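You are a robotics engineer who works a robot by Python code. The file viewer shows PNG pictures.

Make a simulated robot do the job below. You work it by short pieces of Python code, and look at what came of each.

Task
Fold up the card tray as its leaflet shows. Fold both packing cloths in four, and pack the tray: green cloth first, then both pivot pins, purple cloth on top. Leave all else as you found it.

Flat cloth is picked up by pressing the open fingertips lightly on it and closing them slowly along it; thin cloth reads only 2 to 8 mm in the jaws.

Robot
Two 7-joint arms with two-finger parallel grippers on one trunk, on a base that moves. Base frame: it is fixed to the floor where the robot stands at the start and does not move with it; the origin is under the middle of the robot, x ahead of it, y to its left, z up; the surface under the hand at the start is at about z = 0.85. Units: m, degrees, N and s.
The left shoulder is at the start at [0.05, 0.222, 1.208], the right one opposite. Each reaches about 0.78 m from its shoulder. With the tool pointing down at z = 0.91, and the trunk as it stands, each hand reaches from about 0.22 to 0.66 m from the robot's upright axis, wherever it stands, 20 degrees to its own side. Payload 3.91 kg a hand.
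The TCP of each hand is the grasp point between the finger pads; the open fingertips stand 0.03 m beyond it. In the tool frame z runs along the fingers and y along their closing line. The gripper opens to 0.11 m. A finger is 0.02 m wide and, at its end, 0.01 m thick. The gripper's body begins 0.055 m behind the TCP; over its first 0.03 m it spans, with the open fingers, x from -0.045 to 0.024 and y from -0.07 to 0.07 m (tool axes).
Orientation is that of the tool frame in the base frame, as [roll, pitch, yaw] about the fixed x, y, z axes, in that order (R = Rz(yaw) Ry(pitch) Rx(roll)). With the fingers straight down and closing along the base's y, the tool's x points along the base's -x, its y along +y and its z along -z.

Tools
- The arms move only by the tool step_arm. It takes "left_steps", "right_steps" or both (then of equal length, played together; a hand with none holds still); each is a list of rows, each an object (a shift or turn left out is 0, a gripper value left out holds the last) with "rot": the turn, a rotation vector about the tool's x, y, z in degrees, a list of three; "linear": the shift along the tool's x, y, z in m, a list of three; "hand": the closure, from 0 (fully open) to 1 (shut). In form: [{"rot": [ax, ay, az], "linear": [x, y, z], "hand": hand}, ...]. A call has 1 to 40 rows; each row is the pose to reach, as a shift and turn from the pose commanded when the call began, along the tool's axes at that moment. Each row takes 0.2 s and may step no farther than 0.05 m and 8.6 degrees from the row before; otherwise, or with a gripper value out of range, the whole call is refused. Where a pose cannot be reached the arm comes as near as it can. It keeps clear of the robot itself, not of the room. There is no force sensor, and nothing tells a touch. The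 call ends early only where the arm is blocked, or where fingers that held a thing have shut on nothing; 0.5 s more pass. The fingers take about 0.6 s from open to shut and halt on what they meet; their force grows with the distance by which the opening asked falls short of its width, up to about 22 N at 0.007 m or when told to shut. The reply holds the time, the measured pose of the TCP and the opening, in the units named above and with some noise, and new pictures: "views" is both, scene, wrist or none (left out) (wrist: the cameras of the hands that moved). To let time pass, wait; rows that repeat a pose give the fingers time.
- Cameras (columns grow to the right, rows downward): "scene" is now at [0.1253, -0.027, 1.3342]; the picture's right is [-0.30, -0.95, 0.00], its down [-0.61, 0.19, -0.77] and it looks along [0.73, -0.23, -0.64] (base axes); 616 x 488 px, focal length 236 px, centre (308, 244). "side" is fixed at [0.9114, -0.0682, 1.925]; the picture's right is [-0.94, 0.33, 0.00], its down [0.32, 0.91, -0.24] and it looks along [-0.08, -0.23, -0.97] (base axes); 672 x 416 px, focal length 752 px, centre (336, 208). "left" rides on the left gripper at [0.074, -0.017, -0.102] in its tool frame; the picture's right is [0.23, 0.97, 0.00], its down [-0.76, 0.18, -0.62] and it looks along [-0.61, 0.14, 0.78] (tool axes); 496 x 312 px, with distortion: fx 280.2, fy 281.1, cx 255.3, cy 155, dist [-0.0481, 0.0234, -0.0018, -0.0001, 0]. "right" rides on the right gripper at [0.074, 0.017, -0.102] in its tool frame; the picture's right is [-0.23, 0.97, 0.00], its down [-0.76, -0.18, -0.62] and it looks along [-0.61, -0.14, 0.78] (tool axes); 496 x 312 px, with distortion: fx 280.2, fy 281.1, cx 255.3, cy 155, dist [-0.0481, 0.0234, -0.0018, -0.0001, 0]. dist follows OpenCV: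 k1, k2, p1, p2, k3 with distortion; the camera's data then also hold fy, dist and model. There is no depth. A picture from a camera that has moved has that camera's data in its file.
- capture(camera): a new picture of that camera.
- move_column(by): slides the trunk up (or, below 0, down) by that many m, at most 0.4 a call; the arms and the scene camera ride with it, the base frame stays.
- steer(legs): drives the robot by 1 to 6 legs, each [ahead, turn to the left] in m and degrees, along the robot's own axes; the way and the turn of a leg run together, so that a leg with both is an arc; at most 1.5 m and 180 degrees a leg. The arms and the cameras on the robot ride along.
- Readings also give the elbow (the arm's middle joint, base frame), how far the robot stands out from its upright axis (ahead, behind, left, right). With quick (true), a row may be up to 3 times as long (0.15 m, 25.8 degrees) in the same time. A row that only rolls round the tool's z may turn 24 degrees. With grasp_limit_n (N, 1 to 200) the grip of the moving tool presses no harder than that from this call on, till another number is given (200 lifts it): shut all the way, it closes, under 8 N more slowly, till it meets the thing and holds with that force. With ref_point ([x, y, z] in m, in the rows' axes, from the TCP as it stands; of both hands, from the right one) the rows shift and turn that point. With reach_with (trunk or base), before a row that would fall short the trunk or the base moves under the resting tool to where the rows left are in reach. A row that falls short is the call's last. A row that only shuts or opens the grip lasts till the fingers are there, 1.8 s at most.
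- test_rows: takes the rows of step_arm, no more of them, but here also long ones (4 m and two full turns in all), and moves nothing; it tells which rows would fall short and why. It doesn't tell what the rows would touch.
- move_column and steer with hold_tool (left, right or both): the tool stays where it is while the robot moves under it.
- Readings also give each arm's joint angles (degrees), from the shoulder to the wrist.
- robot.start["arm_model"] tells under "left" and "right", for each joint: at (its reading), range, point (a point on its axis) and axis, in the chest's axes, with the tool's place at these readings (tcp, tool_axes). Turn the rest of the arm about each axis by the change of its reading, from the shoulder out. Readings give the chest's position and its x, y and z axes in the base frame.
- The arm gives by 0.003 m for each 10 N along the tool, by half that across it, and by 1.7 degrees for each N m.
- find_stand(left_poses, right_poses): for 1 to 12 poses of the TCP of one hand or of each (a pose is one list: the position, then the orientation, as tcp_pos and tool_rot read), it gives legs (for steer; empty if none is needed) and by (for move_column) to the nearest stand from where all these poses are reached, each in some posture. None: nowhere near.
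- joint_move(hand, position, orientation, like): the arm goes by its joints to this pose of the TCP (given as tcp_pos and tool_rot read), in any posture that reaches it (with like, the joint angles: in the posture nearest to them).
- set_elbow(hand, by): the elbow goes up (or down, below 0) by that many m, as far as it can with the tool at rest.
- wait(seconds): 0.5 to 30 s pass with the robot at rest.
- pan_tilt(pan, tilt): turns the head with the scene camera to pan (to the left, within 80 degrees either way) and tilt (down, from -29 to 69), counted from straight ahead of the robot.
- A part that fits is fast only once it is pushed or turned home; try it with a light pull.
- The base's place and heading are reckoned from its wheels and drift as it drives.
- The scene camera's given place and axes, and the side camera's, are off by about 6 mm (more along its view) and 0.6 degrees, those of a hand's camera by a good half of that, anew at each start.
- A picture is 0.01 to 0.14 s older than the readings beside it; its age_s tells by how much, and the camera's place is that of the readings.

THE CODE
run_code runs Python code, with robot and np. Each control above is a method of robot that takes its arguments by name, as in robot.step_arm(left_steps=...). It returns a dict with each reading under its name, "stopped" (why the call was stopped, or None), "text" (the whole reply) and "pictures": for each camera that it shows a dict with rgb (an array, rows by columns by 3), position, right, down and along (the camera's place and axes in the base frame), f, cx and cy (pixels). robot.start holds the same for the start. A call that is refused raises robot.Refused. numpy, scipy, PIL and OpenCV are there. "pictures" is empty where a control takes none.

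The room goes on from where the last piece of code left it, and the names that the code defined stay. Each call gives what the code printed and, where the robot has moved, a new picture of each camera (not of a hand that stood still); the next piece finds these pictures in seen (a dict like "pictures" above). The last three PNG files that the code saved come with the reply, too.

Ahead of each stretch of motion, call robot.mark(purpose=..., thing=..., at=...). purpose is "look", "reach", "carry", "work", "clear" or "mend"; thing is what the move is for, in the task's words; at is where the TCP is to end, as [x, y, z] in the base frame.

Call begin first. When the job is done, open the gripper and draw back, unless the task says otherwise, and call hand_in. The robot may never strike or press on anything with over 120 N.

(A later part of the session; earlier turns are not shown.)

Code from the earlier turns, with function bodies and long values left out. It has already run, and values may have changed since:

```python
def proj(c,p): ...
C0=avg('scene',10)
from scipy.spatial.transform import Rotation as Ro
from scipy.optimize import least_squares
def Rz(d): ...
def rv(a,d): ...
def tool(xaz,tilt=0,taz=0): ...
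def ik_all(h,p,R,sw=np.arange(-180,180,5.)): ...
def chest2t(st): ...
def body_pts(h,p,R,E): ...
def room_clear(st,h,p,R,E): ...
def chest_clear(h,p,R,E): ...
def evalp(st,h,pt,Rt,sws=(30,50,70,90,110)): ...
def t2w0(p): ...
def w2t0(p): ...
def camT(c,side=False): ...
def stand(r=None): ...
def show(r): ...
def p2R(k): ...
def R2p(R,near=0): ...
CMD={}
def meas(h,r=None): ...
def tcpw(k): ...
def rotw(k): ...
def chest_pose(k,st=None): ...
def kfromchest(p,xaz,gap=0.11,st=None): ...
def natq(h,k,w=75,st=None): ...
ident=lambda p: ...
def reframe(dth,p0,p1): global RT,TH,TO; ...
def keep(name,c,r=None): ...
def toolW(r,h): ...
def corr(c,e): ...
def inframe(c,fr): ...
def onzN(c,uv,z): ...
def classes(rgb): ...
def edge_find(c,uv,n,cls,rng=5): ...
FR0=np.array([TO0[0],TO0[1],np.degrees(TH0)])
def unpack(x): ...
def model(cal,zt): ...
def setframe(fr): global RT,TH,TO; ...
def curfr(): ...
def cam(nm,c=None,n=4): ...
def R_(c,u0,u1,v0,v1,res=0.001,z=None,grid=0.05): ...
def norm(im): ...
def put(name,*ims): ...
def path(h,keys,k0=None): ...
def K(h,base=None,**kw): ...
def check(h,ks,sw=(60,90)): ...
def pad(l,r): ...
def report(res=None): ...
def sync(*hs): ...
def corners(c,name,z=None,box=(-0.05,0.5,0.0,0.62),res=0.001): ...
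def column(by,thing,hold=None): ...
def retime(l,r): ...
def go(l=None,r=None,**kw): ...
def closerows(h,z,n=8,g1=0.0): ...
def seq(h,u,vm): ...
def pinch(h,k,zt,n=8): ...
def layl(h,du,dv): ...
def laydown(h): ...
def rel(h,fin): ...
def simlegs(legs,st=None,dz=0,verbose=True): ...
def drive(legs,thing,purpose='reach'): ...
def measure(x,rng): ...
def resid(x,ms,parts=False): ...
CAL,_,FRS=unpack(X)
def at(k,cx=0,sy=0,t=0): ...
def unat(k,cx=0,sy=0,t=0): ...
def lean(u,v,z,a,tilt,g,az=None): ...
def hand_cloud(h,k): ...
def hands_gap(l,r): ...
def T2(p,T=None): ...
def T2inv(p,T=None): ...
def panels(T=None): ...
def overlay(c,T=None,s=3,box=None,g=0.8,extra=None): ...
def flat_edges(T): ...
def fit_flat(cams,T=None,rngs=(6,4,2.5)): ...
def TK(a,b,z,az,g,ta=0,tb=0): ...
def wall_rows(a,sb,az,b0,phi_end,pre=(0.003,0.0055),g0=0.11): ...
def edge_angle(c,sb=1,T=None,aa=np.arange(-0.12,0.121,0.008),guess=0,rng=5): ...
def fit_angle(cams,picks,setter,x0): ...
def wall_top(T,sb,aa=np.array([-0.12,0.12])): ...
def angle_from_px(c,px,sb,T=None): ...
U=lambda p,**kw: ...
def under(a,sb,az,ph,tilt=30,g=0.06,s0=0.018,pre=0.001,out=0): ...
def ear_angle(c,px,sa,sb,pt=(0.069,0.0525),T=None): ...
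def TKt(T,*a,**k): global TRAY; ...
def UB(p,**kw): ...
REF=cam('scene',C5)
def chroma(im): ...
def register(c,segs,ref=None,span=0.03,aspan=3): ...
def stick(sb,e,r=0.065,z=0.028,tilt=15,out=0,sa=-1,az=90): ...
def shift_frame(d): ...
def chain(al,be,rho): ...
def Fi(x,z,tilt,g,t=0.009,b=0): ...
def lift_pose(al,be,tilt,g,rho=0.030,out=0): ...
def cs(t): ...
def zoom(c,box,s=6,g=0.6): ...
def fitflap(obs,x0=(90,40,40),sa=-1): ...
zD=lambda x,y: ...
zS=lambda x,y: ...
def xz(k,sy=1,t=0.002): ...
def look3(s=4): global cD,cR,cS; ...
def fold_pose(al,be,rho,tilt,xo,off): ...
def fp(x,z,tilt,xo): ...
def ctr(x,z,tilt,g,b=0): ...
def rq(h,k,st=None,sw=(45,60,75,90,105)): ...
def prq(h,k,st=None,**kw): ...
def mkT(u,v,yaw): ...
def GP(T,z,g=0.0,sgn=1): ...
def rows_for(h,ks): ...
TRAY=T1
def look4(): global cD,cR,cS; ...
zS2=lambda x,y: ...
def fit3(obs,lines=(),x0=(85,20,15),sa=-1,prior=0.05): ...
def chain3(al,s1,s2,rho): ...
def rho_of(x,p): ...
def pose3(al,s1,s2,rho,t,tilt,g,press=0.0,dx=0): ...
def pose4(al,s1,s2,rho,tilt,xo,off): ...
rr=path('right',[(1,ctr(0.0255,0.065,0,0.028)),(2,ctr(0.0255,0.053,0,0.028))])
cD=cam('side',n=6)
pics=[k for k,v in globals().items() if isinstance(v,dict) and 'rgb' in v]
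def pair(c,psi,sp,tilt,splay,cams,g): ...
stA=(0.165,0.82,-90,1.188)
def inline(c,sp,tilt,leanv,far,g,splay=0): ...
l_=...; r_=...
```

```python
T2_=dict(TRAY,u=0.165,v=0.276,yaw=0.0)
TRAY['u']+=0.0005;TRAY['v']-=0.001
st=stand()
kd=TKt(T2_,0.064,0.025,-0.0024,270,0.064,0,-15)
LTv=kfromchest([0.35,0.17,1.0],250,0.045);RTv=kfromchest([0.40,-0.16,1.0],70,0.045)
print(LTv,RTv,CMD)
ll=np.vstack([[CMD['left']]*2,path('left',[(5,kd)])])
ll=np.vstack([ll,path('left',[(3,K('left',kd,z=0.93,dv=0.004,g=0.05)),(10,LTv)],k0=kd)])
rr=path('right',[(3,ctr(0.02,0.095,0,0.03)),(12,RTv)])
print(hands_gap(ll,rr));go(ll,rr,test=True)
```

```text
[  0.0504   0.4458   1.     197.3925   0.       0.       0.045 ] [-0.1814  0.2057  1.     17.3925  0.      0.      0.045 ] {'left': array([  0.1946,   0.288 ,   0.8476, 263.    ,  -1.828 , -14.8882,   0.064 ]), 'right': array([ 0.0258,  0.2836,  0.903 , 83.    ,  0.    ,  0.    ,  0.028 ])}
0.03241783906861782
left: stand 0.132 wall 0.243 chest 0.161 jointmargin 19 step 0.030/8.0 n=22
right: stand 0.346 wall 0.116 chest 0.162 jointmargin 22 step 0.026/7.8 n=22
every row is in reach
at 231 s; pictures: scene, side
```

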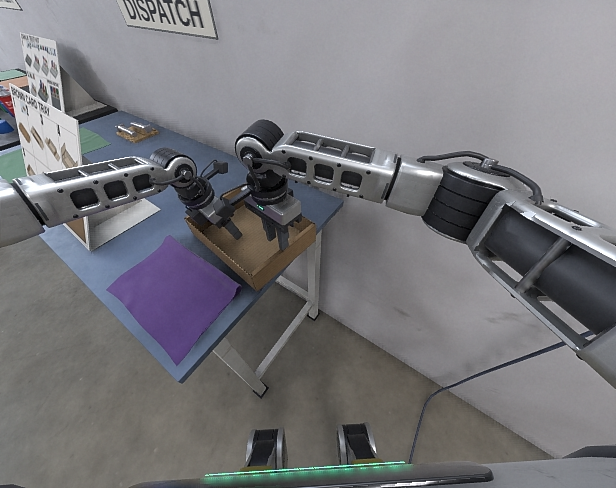

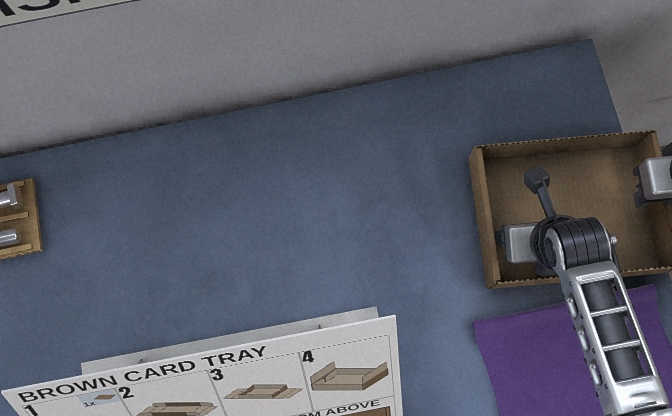

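```python
res=go(ll[:7],rr[:7],purpose=('carry','card tray'))
res=go(ll[7:],rr[7:],purpose=('clear','card tray'))
TRAY=T2_
cS=cam('scene',n=8);cD=cam('side',n=8)
put('a.png',overlay(cD,s=4,box=(400,100,672,340)));put('b.png',zoom(cD,(400,100,672,340),4));put('c.png',overlay(cS,s=5))
```

```text
l [0.2258 0.2974 0.8556] [269.3  -0.2 -15.7] gap 0.0643 err mm [-3.2 -3.6  8. ] [-0.7 -0.2 -0.7] q [ 78  40 -93  74 -95  61  -4]
  r [-0.0369  0.2622  0.9735] [65.9 -0.  -0.1] gap 0.0355 err mm [-0.7 -0.6  0.6] [-0.1 -0.  -0.1] q [ 81  14 -77  89 -99 100 -46]
  l [0.0496 0.4455 1.0002] [197.5   0.    0.3] gap 0.0451 err mm [-0.9 -0.3  0.2] [0.1 0.  0.3] q [ 96  51 -90 125 -84  92 -35]
  r [-0.1816  0.2055  0.9999] [17.4 -0.1  0.2] gap 0.0445 err mm [-0.2 -0.2 -0.1] [ 0.  -0.1  0.2] q [ 84  44 -76 113 -90 101  -2]
at 236 s; pictures: scene, right, left, side, a.png, b.png, c.png
```

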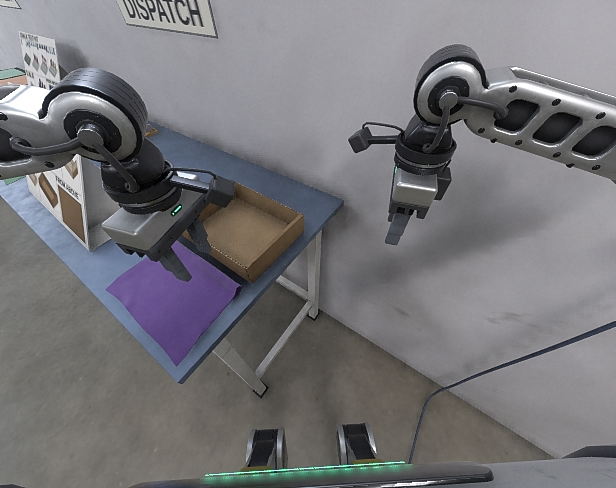

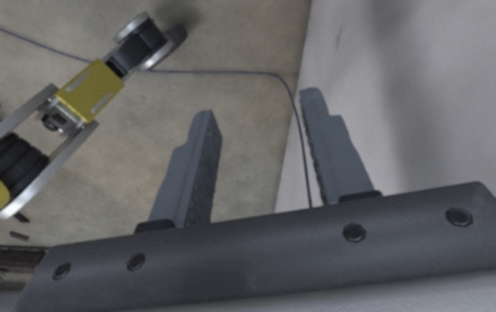

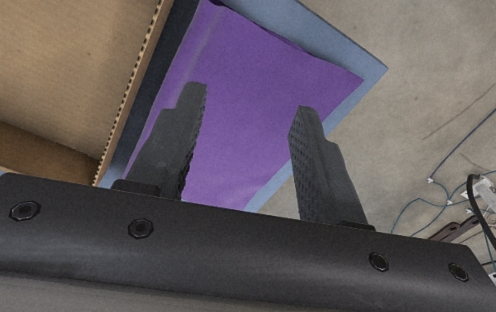

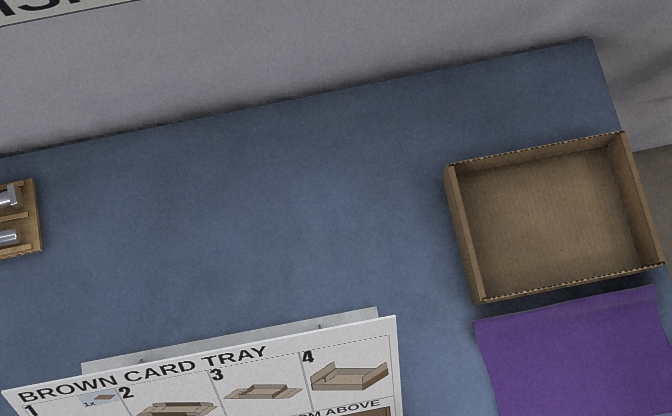

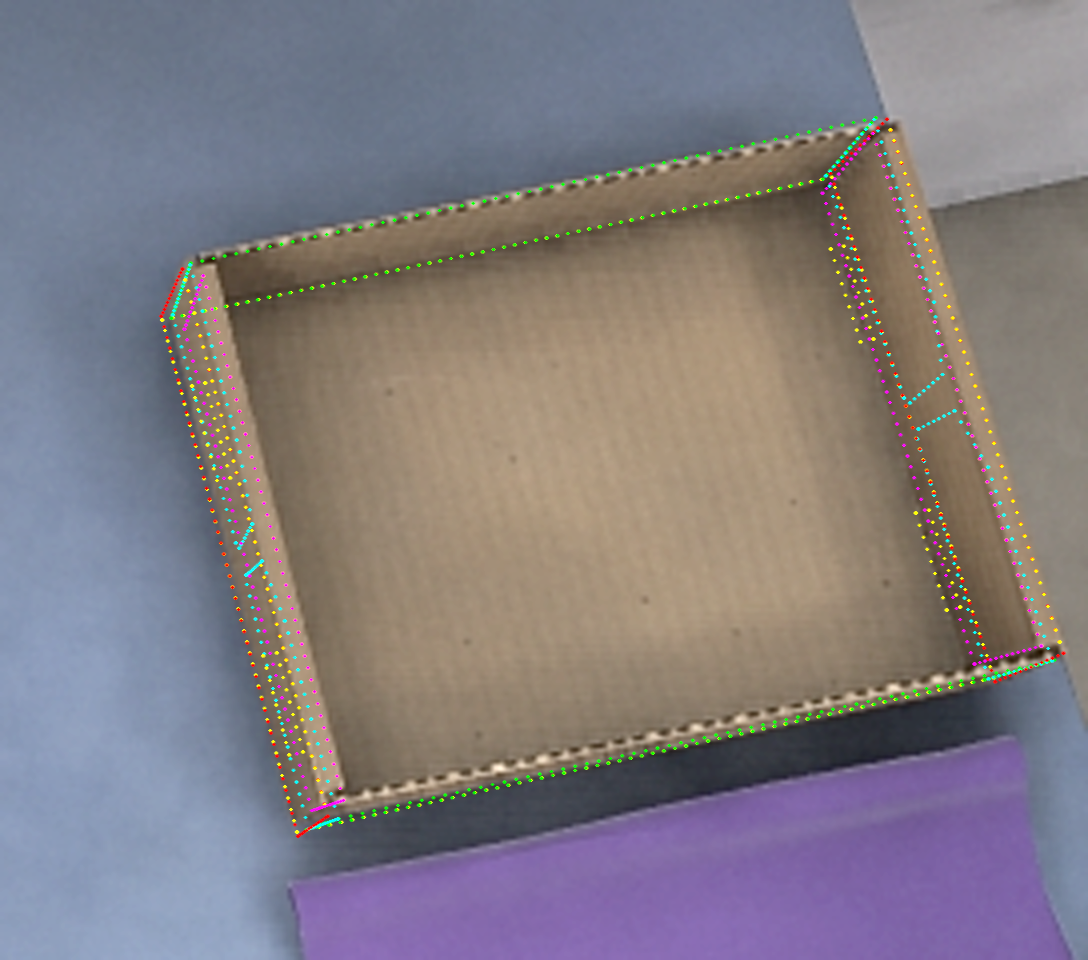

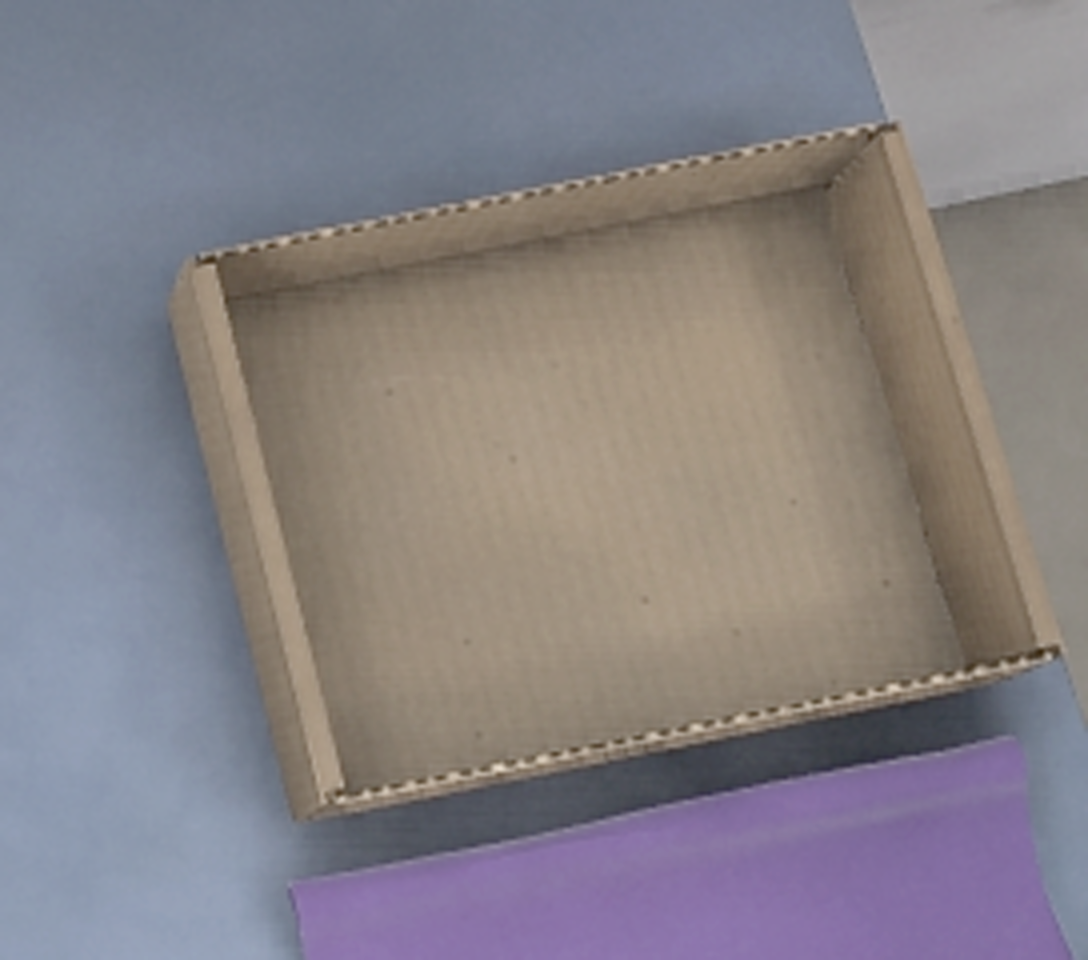

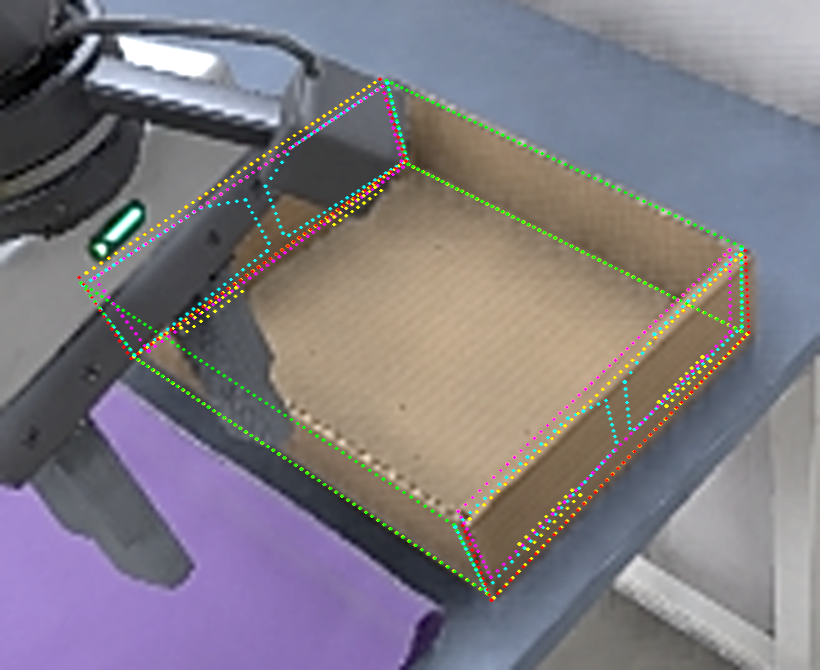

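```python
z4=lambda x,y:np.array([400+x/4,100+y/4])-0.375
def fit_tray(c,pts,x0=None):
    def fn(x):
        T=dict(TRAY,u=x[0],v=x[1],yaw=x[2]);return np.concatenate([proj(c,T2(p,T))[0]-px for p,px in pts])
    s=least_squares(fn,x0 or [TRAY['u'],TRAY['v'],TRAY['yaw']],x_scale=[.001,.001,.3]);return s.x,np.round(s.fun,1)
x,e=fit_tray(cD,[([0.1285,-0.098,0.059],z4(194,261)),([-0.1285,-0.098,0.059],z4(899,126)),([-0.1285,0.098,0.059],z4(1059,651)),([0.1285,0.098,0.059],z4(322,800))]);print(x,e)
TRAY=dict(TRAY,u=x[0],v=x[1],yaw=x[2])
REFb=cS;SIDE0=cD
print(stand())
e=simlegs([[0,118],[0.455,-71],[0,-79.5]])
```

```text
[ 0.1635  0.2748 -1.2463] [-1.1 -1.5 -0.2 -1.4  1.1  1.6  0.2  1. ]
(np.float64(-0.2957591199707147), np.float64(0.6195004089953507), np.float64(-52.60747075460617), np.float64(1.1864))
 -> [-0.296  0.62  65.393  1.186]
 -> [ 0.074  0.832 -5.607  1.186]
 -> [  0.074   0.832 -85.107   1.186]
stand 0.060 wall 0.083 leg 0.322 top 0.246
at 236 s; pictures: none, as the robot has not moved
```

```python
legs=[[0,121],[0.465,-76],[0,-77.5]]
e=simlegs(legs)
res=drive(legs,'purple cloth')
c=cam('scene',n=8);cD=cam('side',n=6)
put('a.png',R_(REFb,-0.1,0.6,0,0.65,0.001,0.85,0.1),R_(c,-0.1,0.6,0,0.65,0.001,0.85,0.1))
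```

```text
-> [-0.296  0.62  68.393  1.186]
 -> [ 0.077  0.838 -7.607  1.186]
 -> [  0.077   0.838 -85.107   1.186]
stand 0.062 wall 0.083 leg 0.328 top 0.253
stand 0.062 wall 0.083 leg 0.328 top 0.253
None [  0.069   0.857 -83.707   1.186]
at 248 s; pictures: scene, right, left, side, a.png
```

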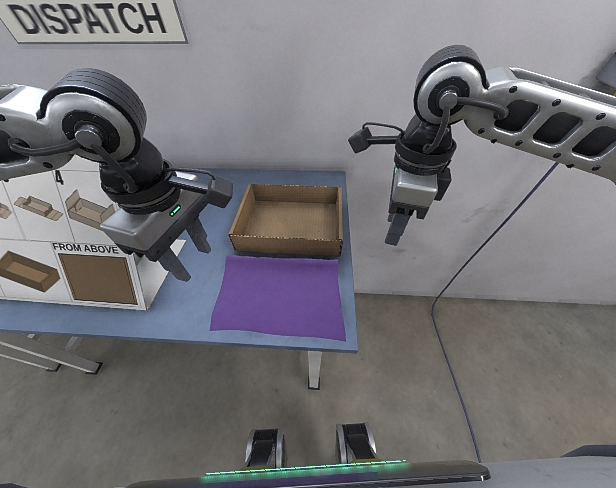

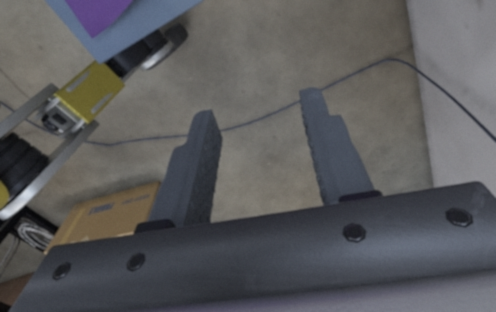

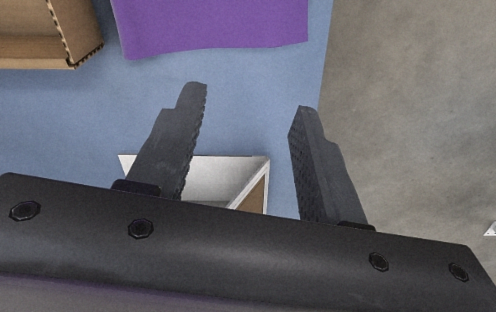

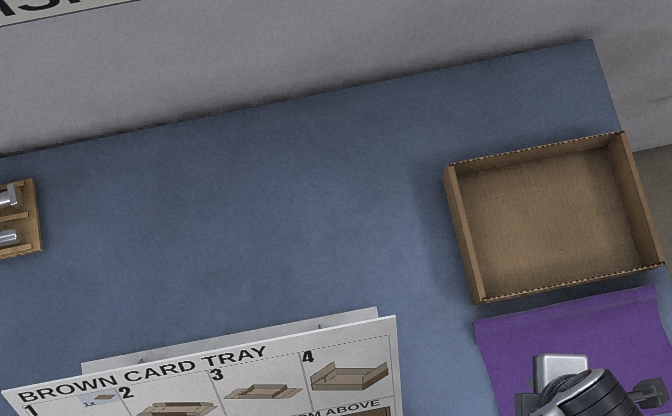

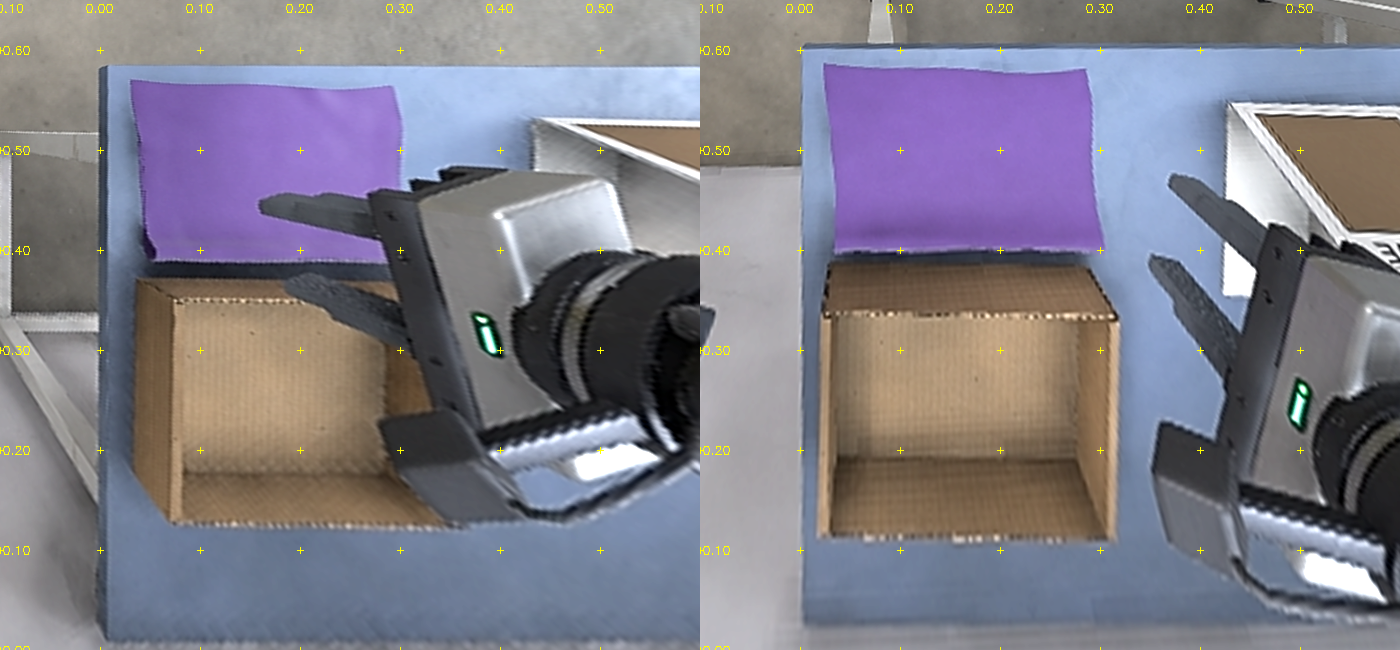

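```python
segs=[((0.009,0.05),(0.009,0.57)),((0.045,0.569),(0.28,0.561)),((0.034,0.56),(0.043,0.44)),((0.297,0.555),(0.301,0.48)),((0.45,0.53),(0.6,0.53)),((0.03,0.009),(0.3,0.009))]
x=register(c,segs,ref=REFb,span=0.024,aspan=1.5);print(x)
reframe(*x);sync();print(stand())
c=cam('scene',n=8);cL=cam('left')
put('a.png',overlay(c,s=6,box=(200,160,370,360)));put('b.png',R_(c,-0.05,0.45,0.1,0.62,0.0007,0.8513,0.05),R_(cD,-0.05,0.45,0.1,0.62,0.0007,0.8513,0.05));put('c.png',overlay(cL,s=2,box=(0,0,496,312)))
print(corners(c,'purple',0.852))
```

```text
register [-9.09 16.08 -0.67] score 0.124
(np.float64(0.6703981726609677), array([0.1318, 0.3629]), array([0.1409, 0.3468]))
(np.float64(0.07248120989353789), np.float64(0.8403893288307435), np.float64(-83.03707258194521), np.float64(1.1864))
[[0.045 0.387]
 [0.309 0.389]
 [0.289 0.566]
 [0.032 0.568]]
at 248 s; pictures: a.png, b.png, c.png
```

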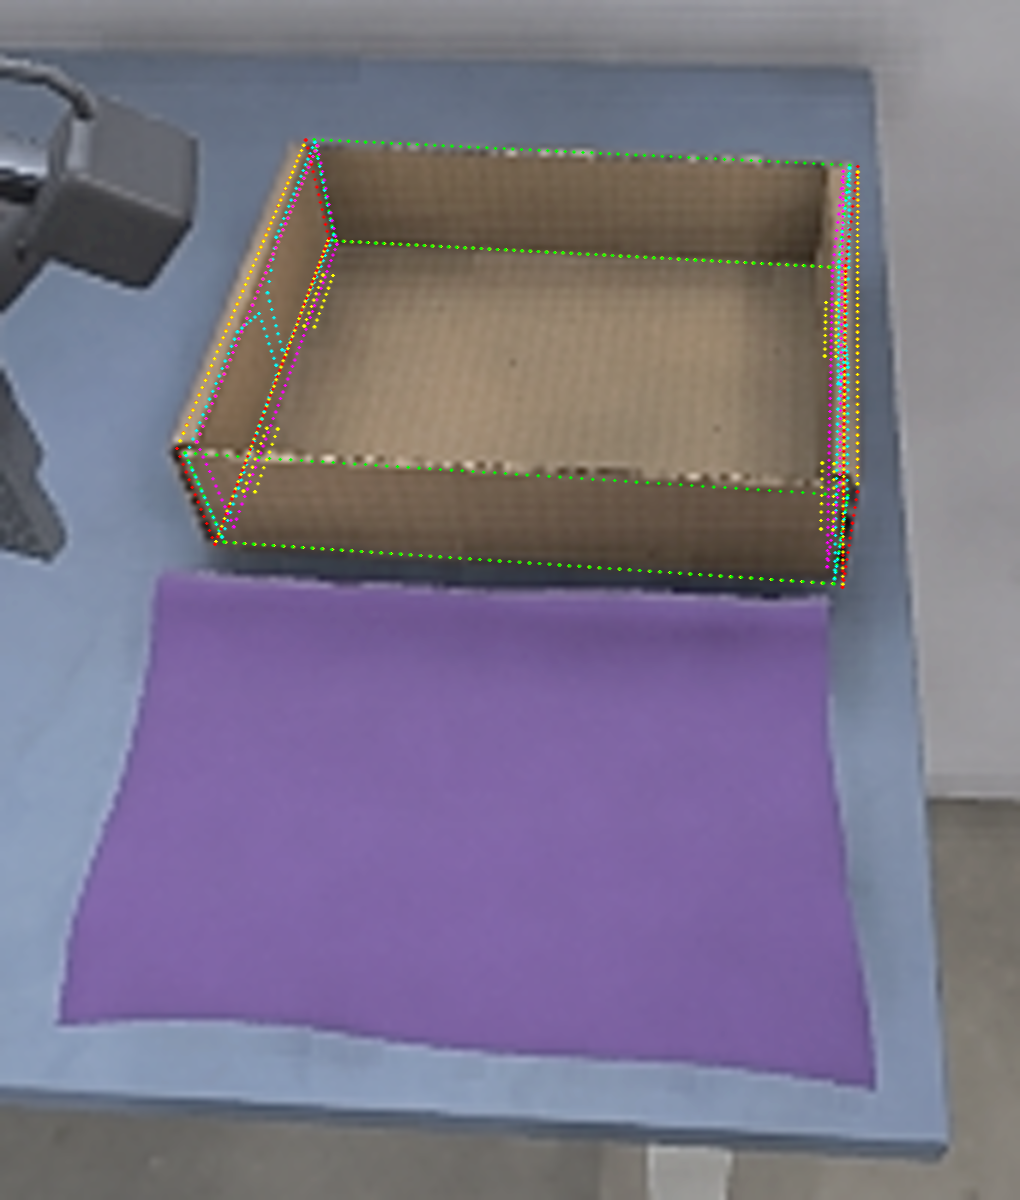

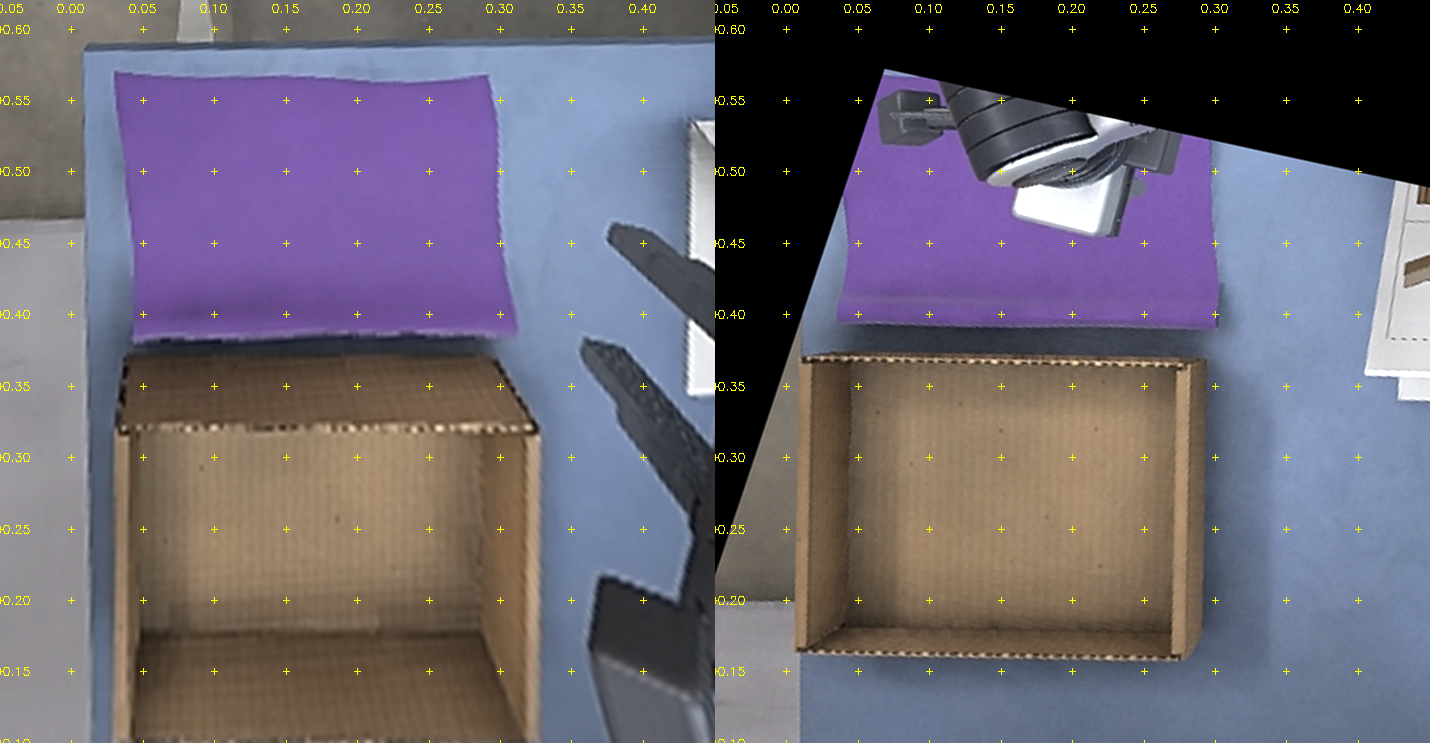

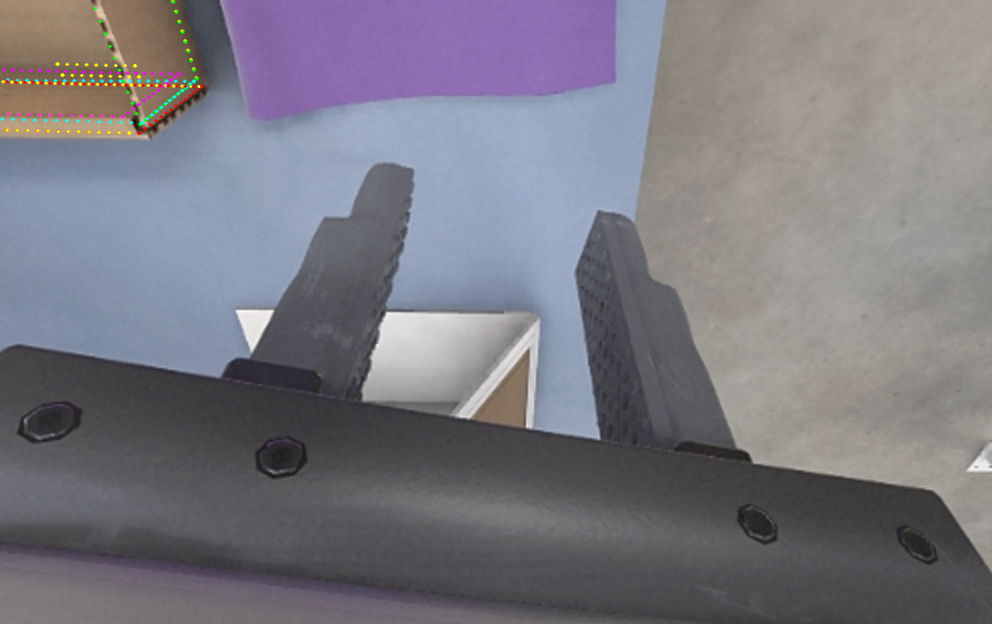

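```python
def reg_pts(c,pts,apply=True):
    P=np.array([p for p,_ in pts]);U=np.array([q for _,q in pts]);p0=P[:,:2].mean(0)
    def fn(x):
        Q=P.copy();Q[:,:2]=(P[:,:2]-p0)@Rz(x[2])[:2,:2].T+p0+x[:2]*0.001;return (proj(c,Q)-U).ravel()
    s=least_squares(fn,[0,0,0]);print('reg',np.round(s.x,2),np.round(s.fun,1))
    if apply: reframe(-s.x[2],p0+s.x[:2]*0.001,p0);sync();print(np.round(stand(),4))
def traytop(): return [T2([a*0.1295,b*0.0985,0.059]) for a,b in((1,-1),(-1,-1),(-1,1),(1,1))]
z6=lambda x,y:np.array([200+x/6,160+y/6])-0.42
reg_pts(c,list(zip(traytop(),[z6(297,143),z6(858,165),z6(858,480),z6(175,445)]))+[(np.array([0.0095,0.585,0.85]),z6(947,1143)),(np.array([0.0095,0.008,0.85]),z6(872,70))])
c=cam('scene',n=8);cL=cam('left');REFc=c
put('a.png',R_(c,-0.05,0.45,0.3,0.62,0.0005,0.853,0.05));put('c.png',overlay(cL,s=2,box=(0,0,496,312)))
print(corners(c,'purple',0.853),corners(cD,'purple',0.862))
```

```text
reg [ 1.11 -1.13  0.49] [ 0.3 -0.8 -0.5 -0.5  0.1  1.3 -0.5  0.6  0.1 -0.6  0.6 -0.5]
[  0.0762   0.8418 -83.5266   1.1864]
[[0.044 0.39 ]
 [0.307 0.388]
 [0.291 0.564]
 [0.033 0.57 ]] [[0.041 0.398]
 [0.301 0.391]
 [0.299 0.523]
 [0.07  0.567]]
at 248 s; pictures: a.png, c.png
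```

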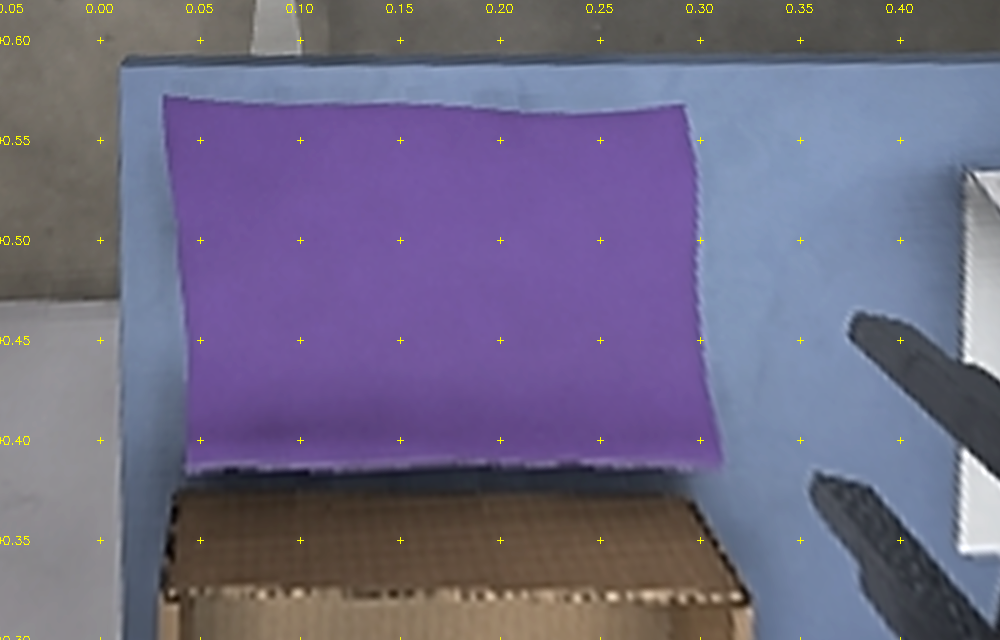

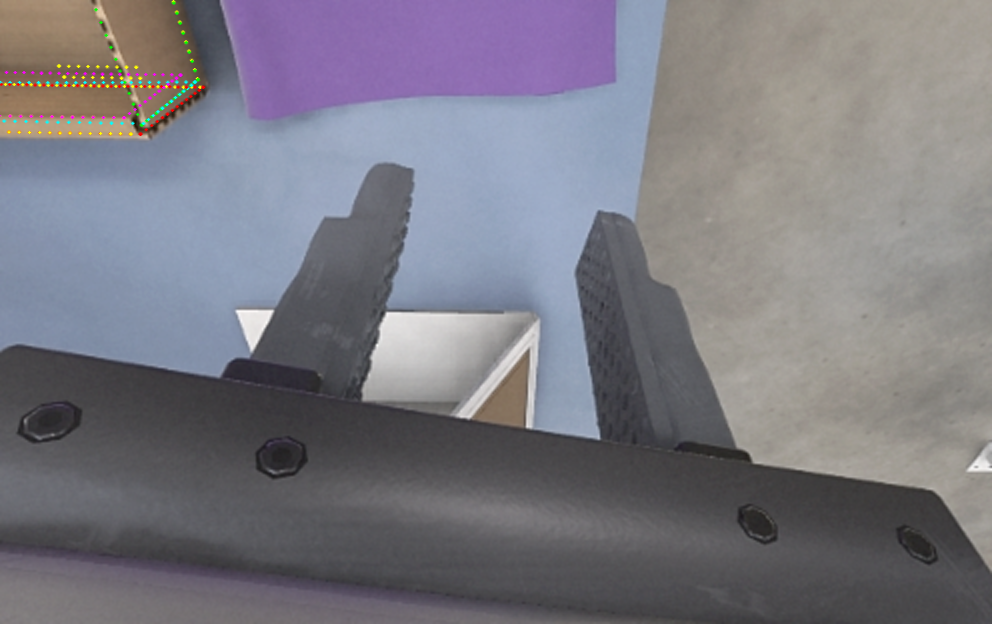

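```python
c0=inframe(corr(C0,CAL['scene']),FR0)
q=corners(c0,'purple',0.8513);print(q,[round(np.linalg.norm(q[i]-q[(i+1)%4]),3) for i in range(4)])
put('a.png',R_(c0,-0.05,0.5,0.1,0.62,0.001,0.8513,0.05))
sl=seen['left'];put('b.png',zoom(cL,(90,0,340,90),4))
```

```text
[[0.065 0.34 ]
 [0.308 0.212]
 [0.308 0.541]
 [0.055 0.552]] [np.float64(0.275), np.float64(0.329), np.float64(0.253), np.float64(0.212)]
at 248 s; pictures: a.png, b.png
```

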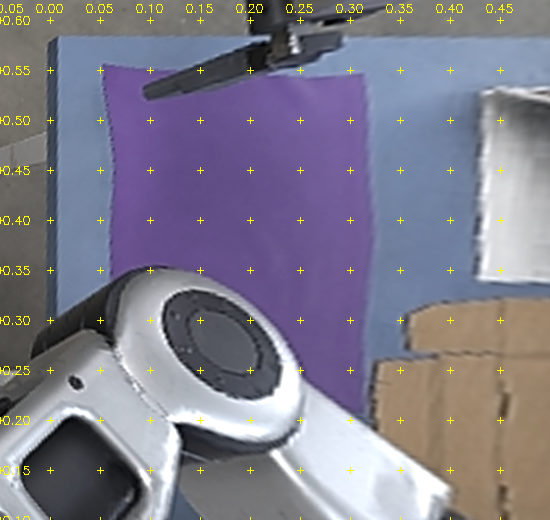

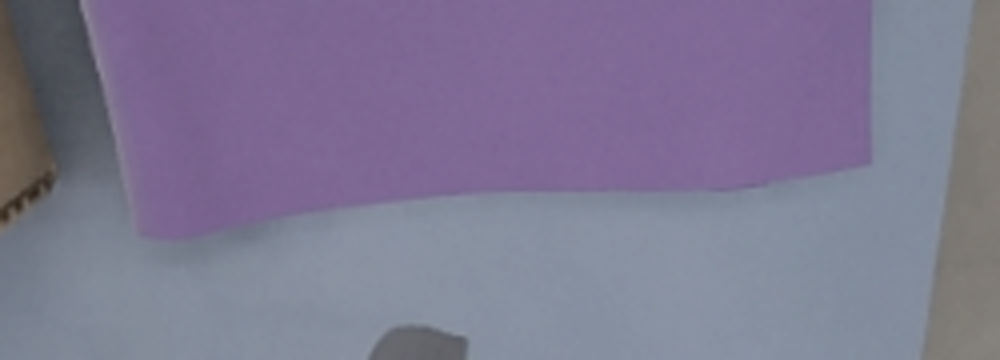

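```python
print(CMD)
PL=np.array([0.1585,0.533,0.8507,92,0,0,0.045]);PR=np.array([0.1635,0.413,0.8507,-88,0,0,0.045])
ll=path('left',[(7,K('left',PL,z=0.935,du=0.03,dv=0.008,a=112)),(4,K('left',PL,z=0.872)),(3,PL)])
rr=path('right',[(7,K('right',PR,z=0.94,du=-0.04,dv=-0.002,a=-68)),(4,K('right',PR,z=0.878)),(3,PR)])
print(hands_gap(ll,rr));go(ll,rr,test=True)
```

```text
{'left': array([  0.2832,   0.5152,   1.0001, 166.1735,   0.121 ,   0.0732,   0.045 ]), 'right': array([ -0.0394,   0.4284,   0.9995, -13.5264,   0.144 ,   0.1711,   0.045 ])}
0.00888680656998329
left: stand 0.101 wall 0.459 chest 0.091 jointmargin 16 step 0.020/8.1 n=15
right: stand 0.187 wall 0.328 chest 0.153 jointmargin 22 step 0.027/8.1 n=15
every row is in reach
at 248 s; pictures: scene, side
```

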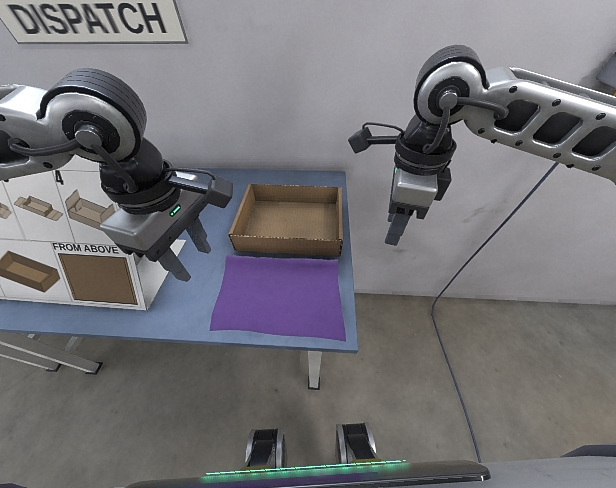

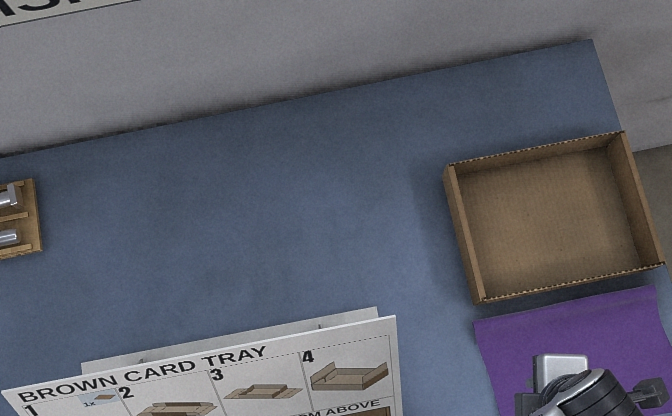

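```python
ll=path('left',[(9,K('left',PL,z=0.935,du=0.04,dv=0.012,a=99)),(3,K('left',PL,z=0.875,du=0.004,dv=0.002)),(3,PL)])
rr=path('right',[(9,K('right',PR,z=0.94,du=-0.06,dv=-0.004,a=-81)),(3,K('right',PR,z=0.88,du=-0.006)),(3,PR)])
g_=hands_gap(ll,rr);print(g_)
if g_>0.02:
    res=go(ll,rr,purpose=('reach','purple cloth'))
    cL=cam('left');cR=cam('right');put('a.png',zoom(cL,(0,0,496,312),2,0.8));put('b.png',zoom(cR,(0,0,496,312),2,0.8))
```

```text
0.01749994207803613
at 248 s; pictures: none, as the robot has not moved
```

```python
print([round(hands_gap(a,b),3) for a,b in zip(ll,rr)])
PL[1]=0.535;PR[1]=0.412
ll=path('left',[(9,K('left',PL,z=0.935,du=0.04,dv=0.015,a=95)),(3,K('left',PL,z=0.875,du=0.004,dv=0.003)),(3,PL)])
rr=path('right',[(9,K('right',PR,z=0.94,du=-0.06,dv=-0.006,a=-85)),(3,K('right',PR,z=0.88,du=-0.006)),(3,PR)])
print([round(hands_gap(a,b),3) for a,b in zip(ll,rr)])
```

```text
[np.float64(0.149), np.float64(0.149), np.float64(0.134), np.float64(0.133), np.float64(0.106), np.float64(0.088), np.float64(0.055), np.float64(0.017), np.float64(0.031), np.float64(0.036), np.float64(0.033), np.float64(0.031), np.float64(0.031), np.float64(0.03), np.float64(0.03)]
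[np.float64(0.151), np.float64(0.149), np.float64(0.137), np.float64(0.132), np.float64(0.112), np.float64(0.089), np.float64(0.049), np.float64(0.032), np.float64(0.046), np.float64(0.045), np.float64(0.039), np.float64(0.035), np.float64(0.034), np.float64(0.033), np.float64(0.033)]
at 248 s; pictures: none, as the robot has not moved
```

```python
res=go(ll,rr,purpose=('reach','purple cloth'))
cL=cam('left');cR=cam('right');put('a.png',zoom(cL,(0,0,496,312),2,0.8));put('b.png',zoom(cR,(0,0,496,312),2,0.8))
```

```text
l [0.1587 0.5348 0.8524] [92.2  0.2  0.1] gap 0.0451 err mm [ 0.2 -0.2  1.7] [0.2 0.2 0.1] q [  78   25 -102  118 -107   81  -89]
  r [0.1633 0.4117 0.8519] [-87.7  -0.1  -0.3] gap 0.0445 err mm [-0.2 -0.3  1.2] [ 0.3 -0.1 -0.3] q [  72    5  -88   78 -108   87   77]
at 252 s; pictures: scene, right, left, side, a.png, b.png
```

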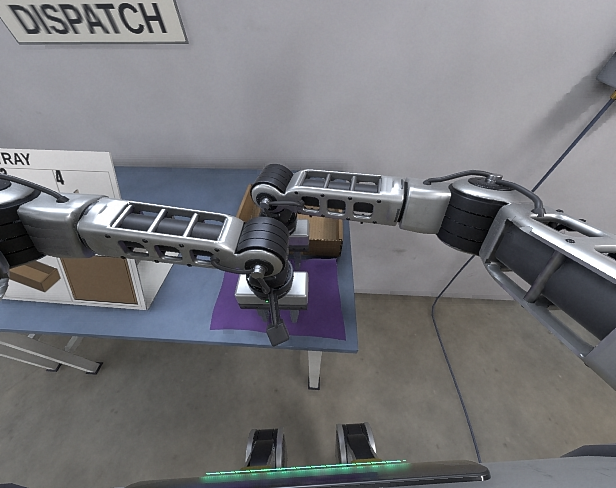

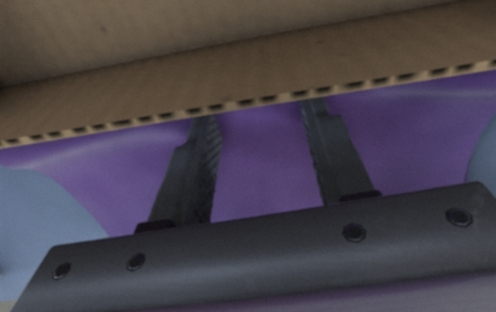

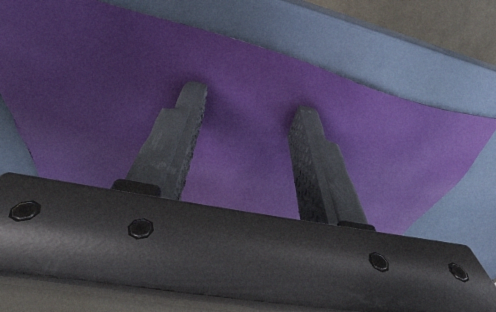

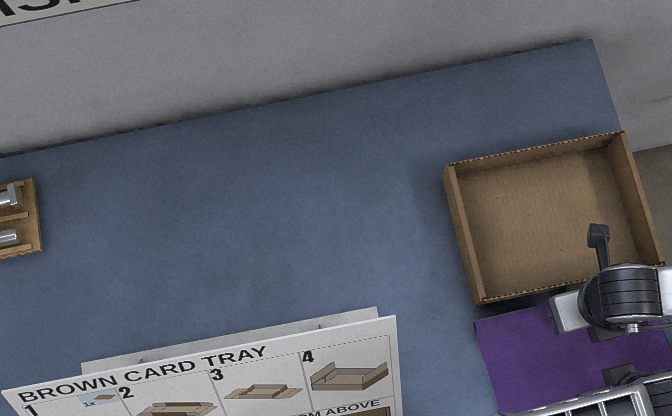

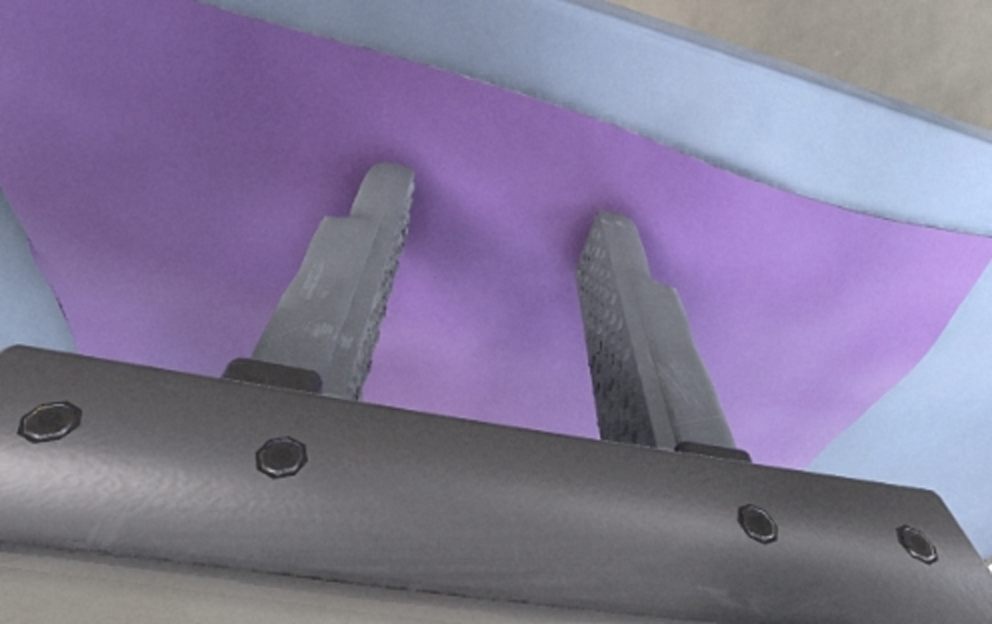

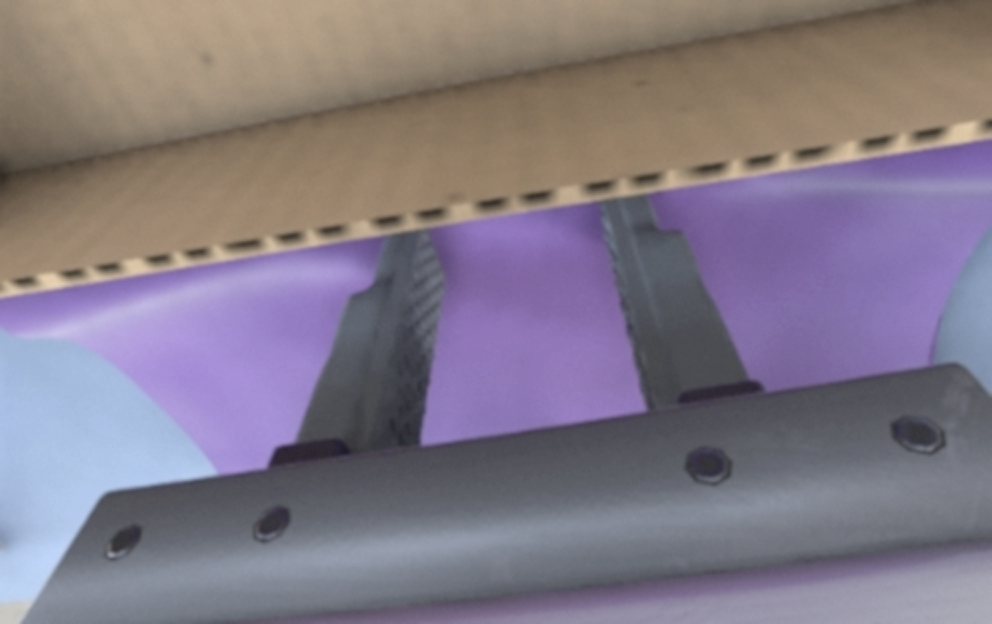

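```python
res=go(closerows('left',0.8506),closerows('right',0.8502),purpose=('work','purple cloth'))
cL=cam('left');cR=cam('right');cD=cam('side');cS=cam('scene')
put('a.png',zoom(cL,(0,0,496,312),2,0.8));put('b.png',zoom(cS,(190,230,370,360),5,0.8));put('c.png',zoom(cD,(460,270,672,416),4,0.8))
```

```text
l [0.1581 0.5342 0.8523] [92.1 -0.1 -0.3] gap 0.0099 err mm [-0.4 -0.8  1.7] [ 0.1 -0.1 -0.3] q [  78   25 -102  118 -108   80  -89]
  r [0.1639 0.4119 0.8533] [-87.7  -0.   -0. ] gap 0.0077 err mm [ 0.4 -0.1  3.1] [ 0.3 -0.  -0. ] q [  72    5  -87   78 -108   87   77]
at 255 s; pictures: scene, right, left, side, a.png, b.png, c.png
```

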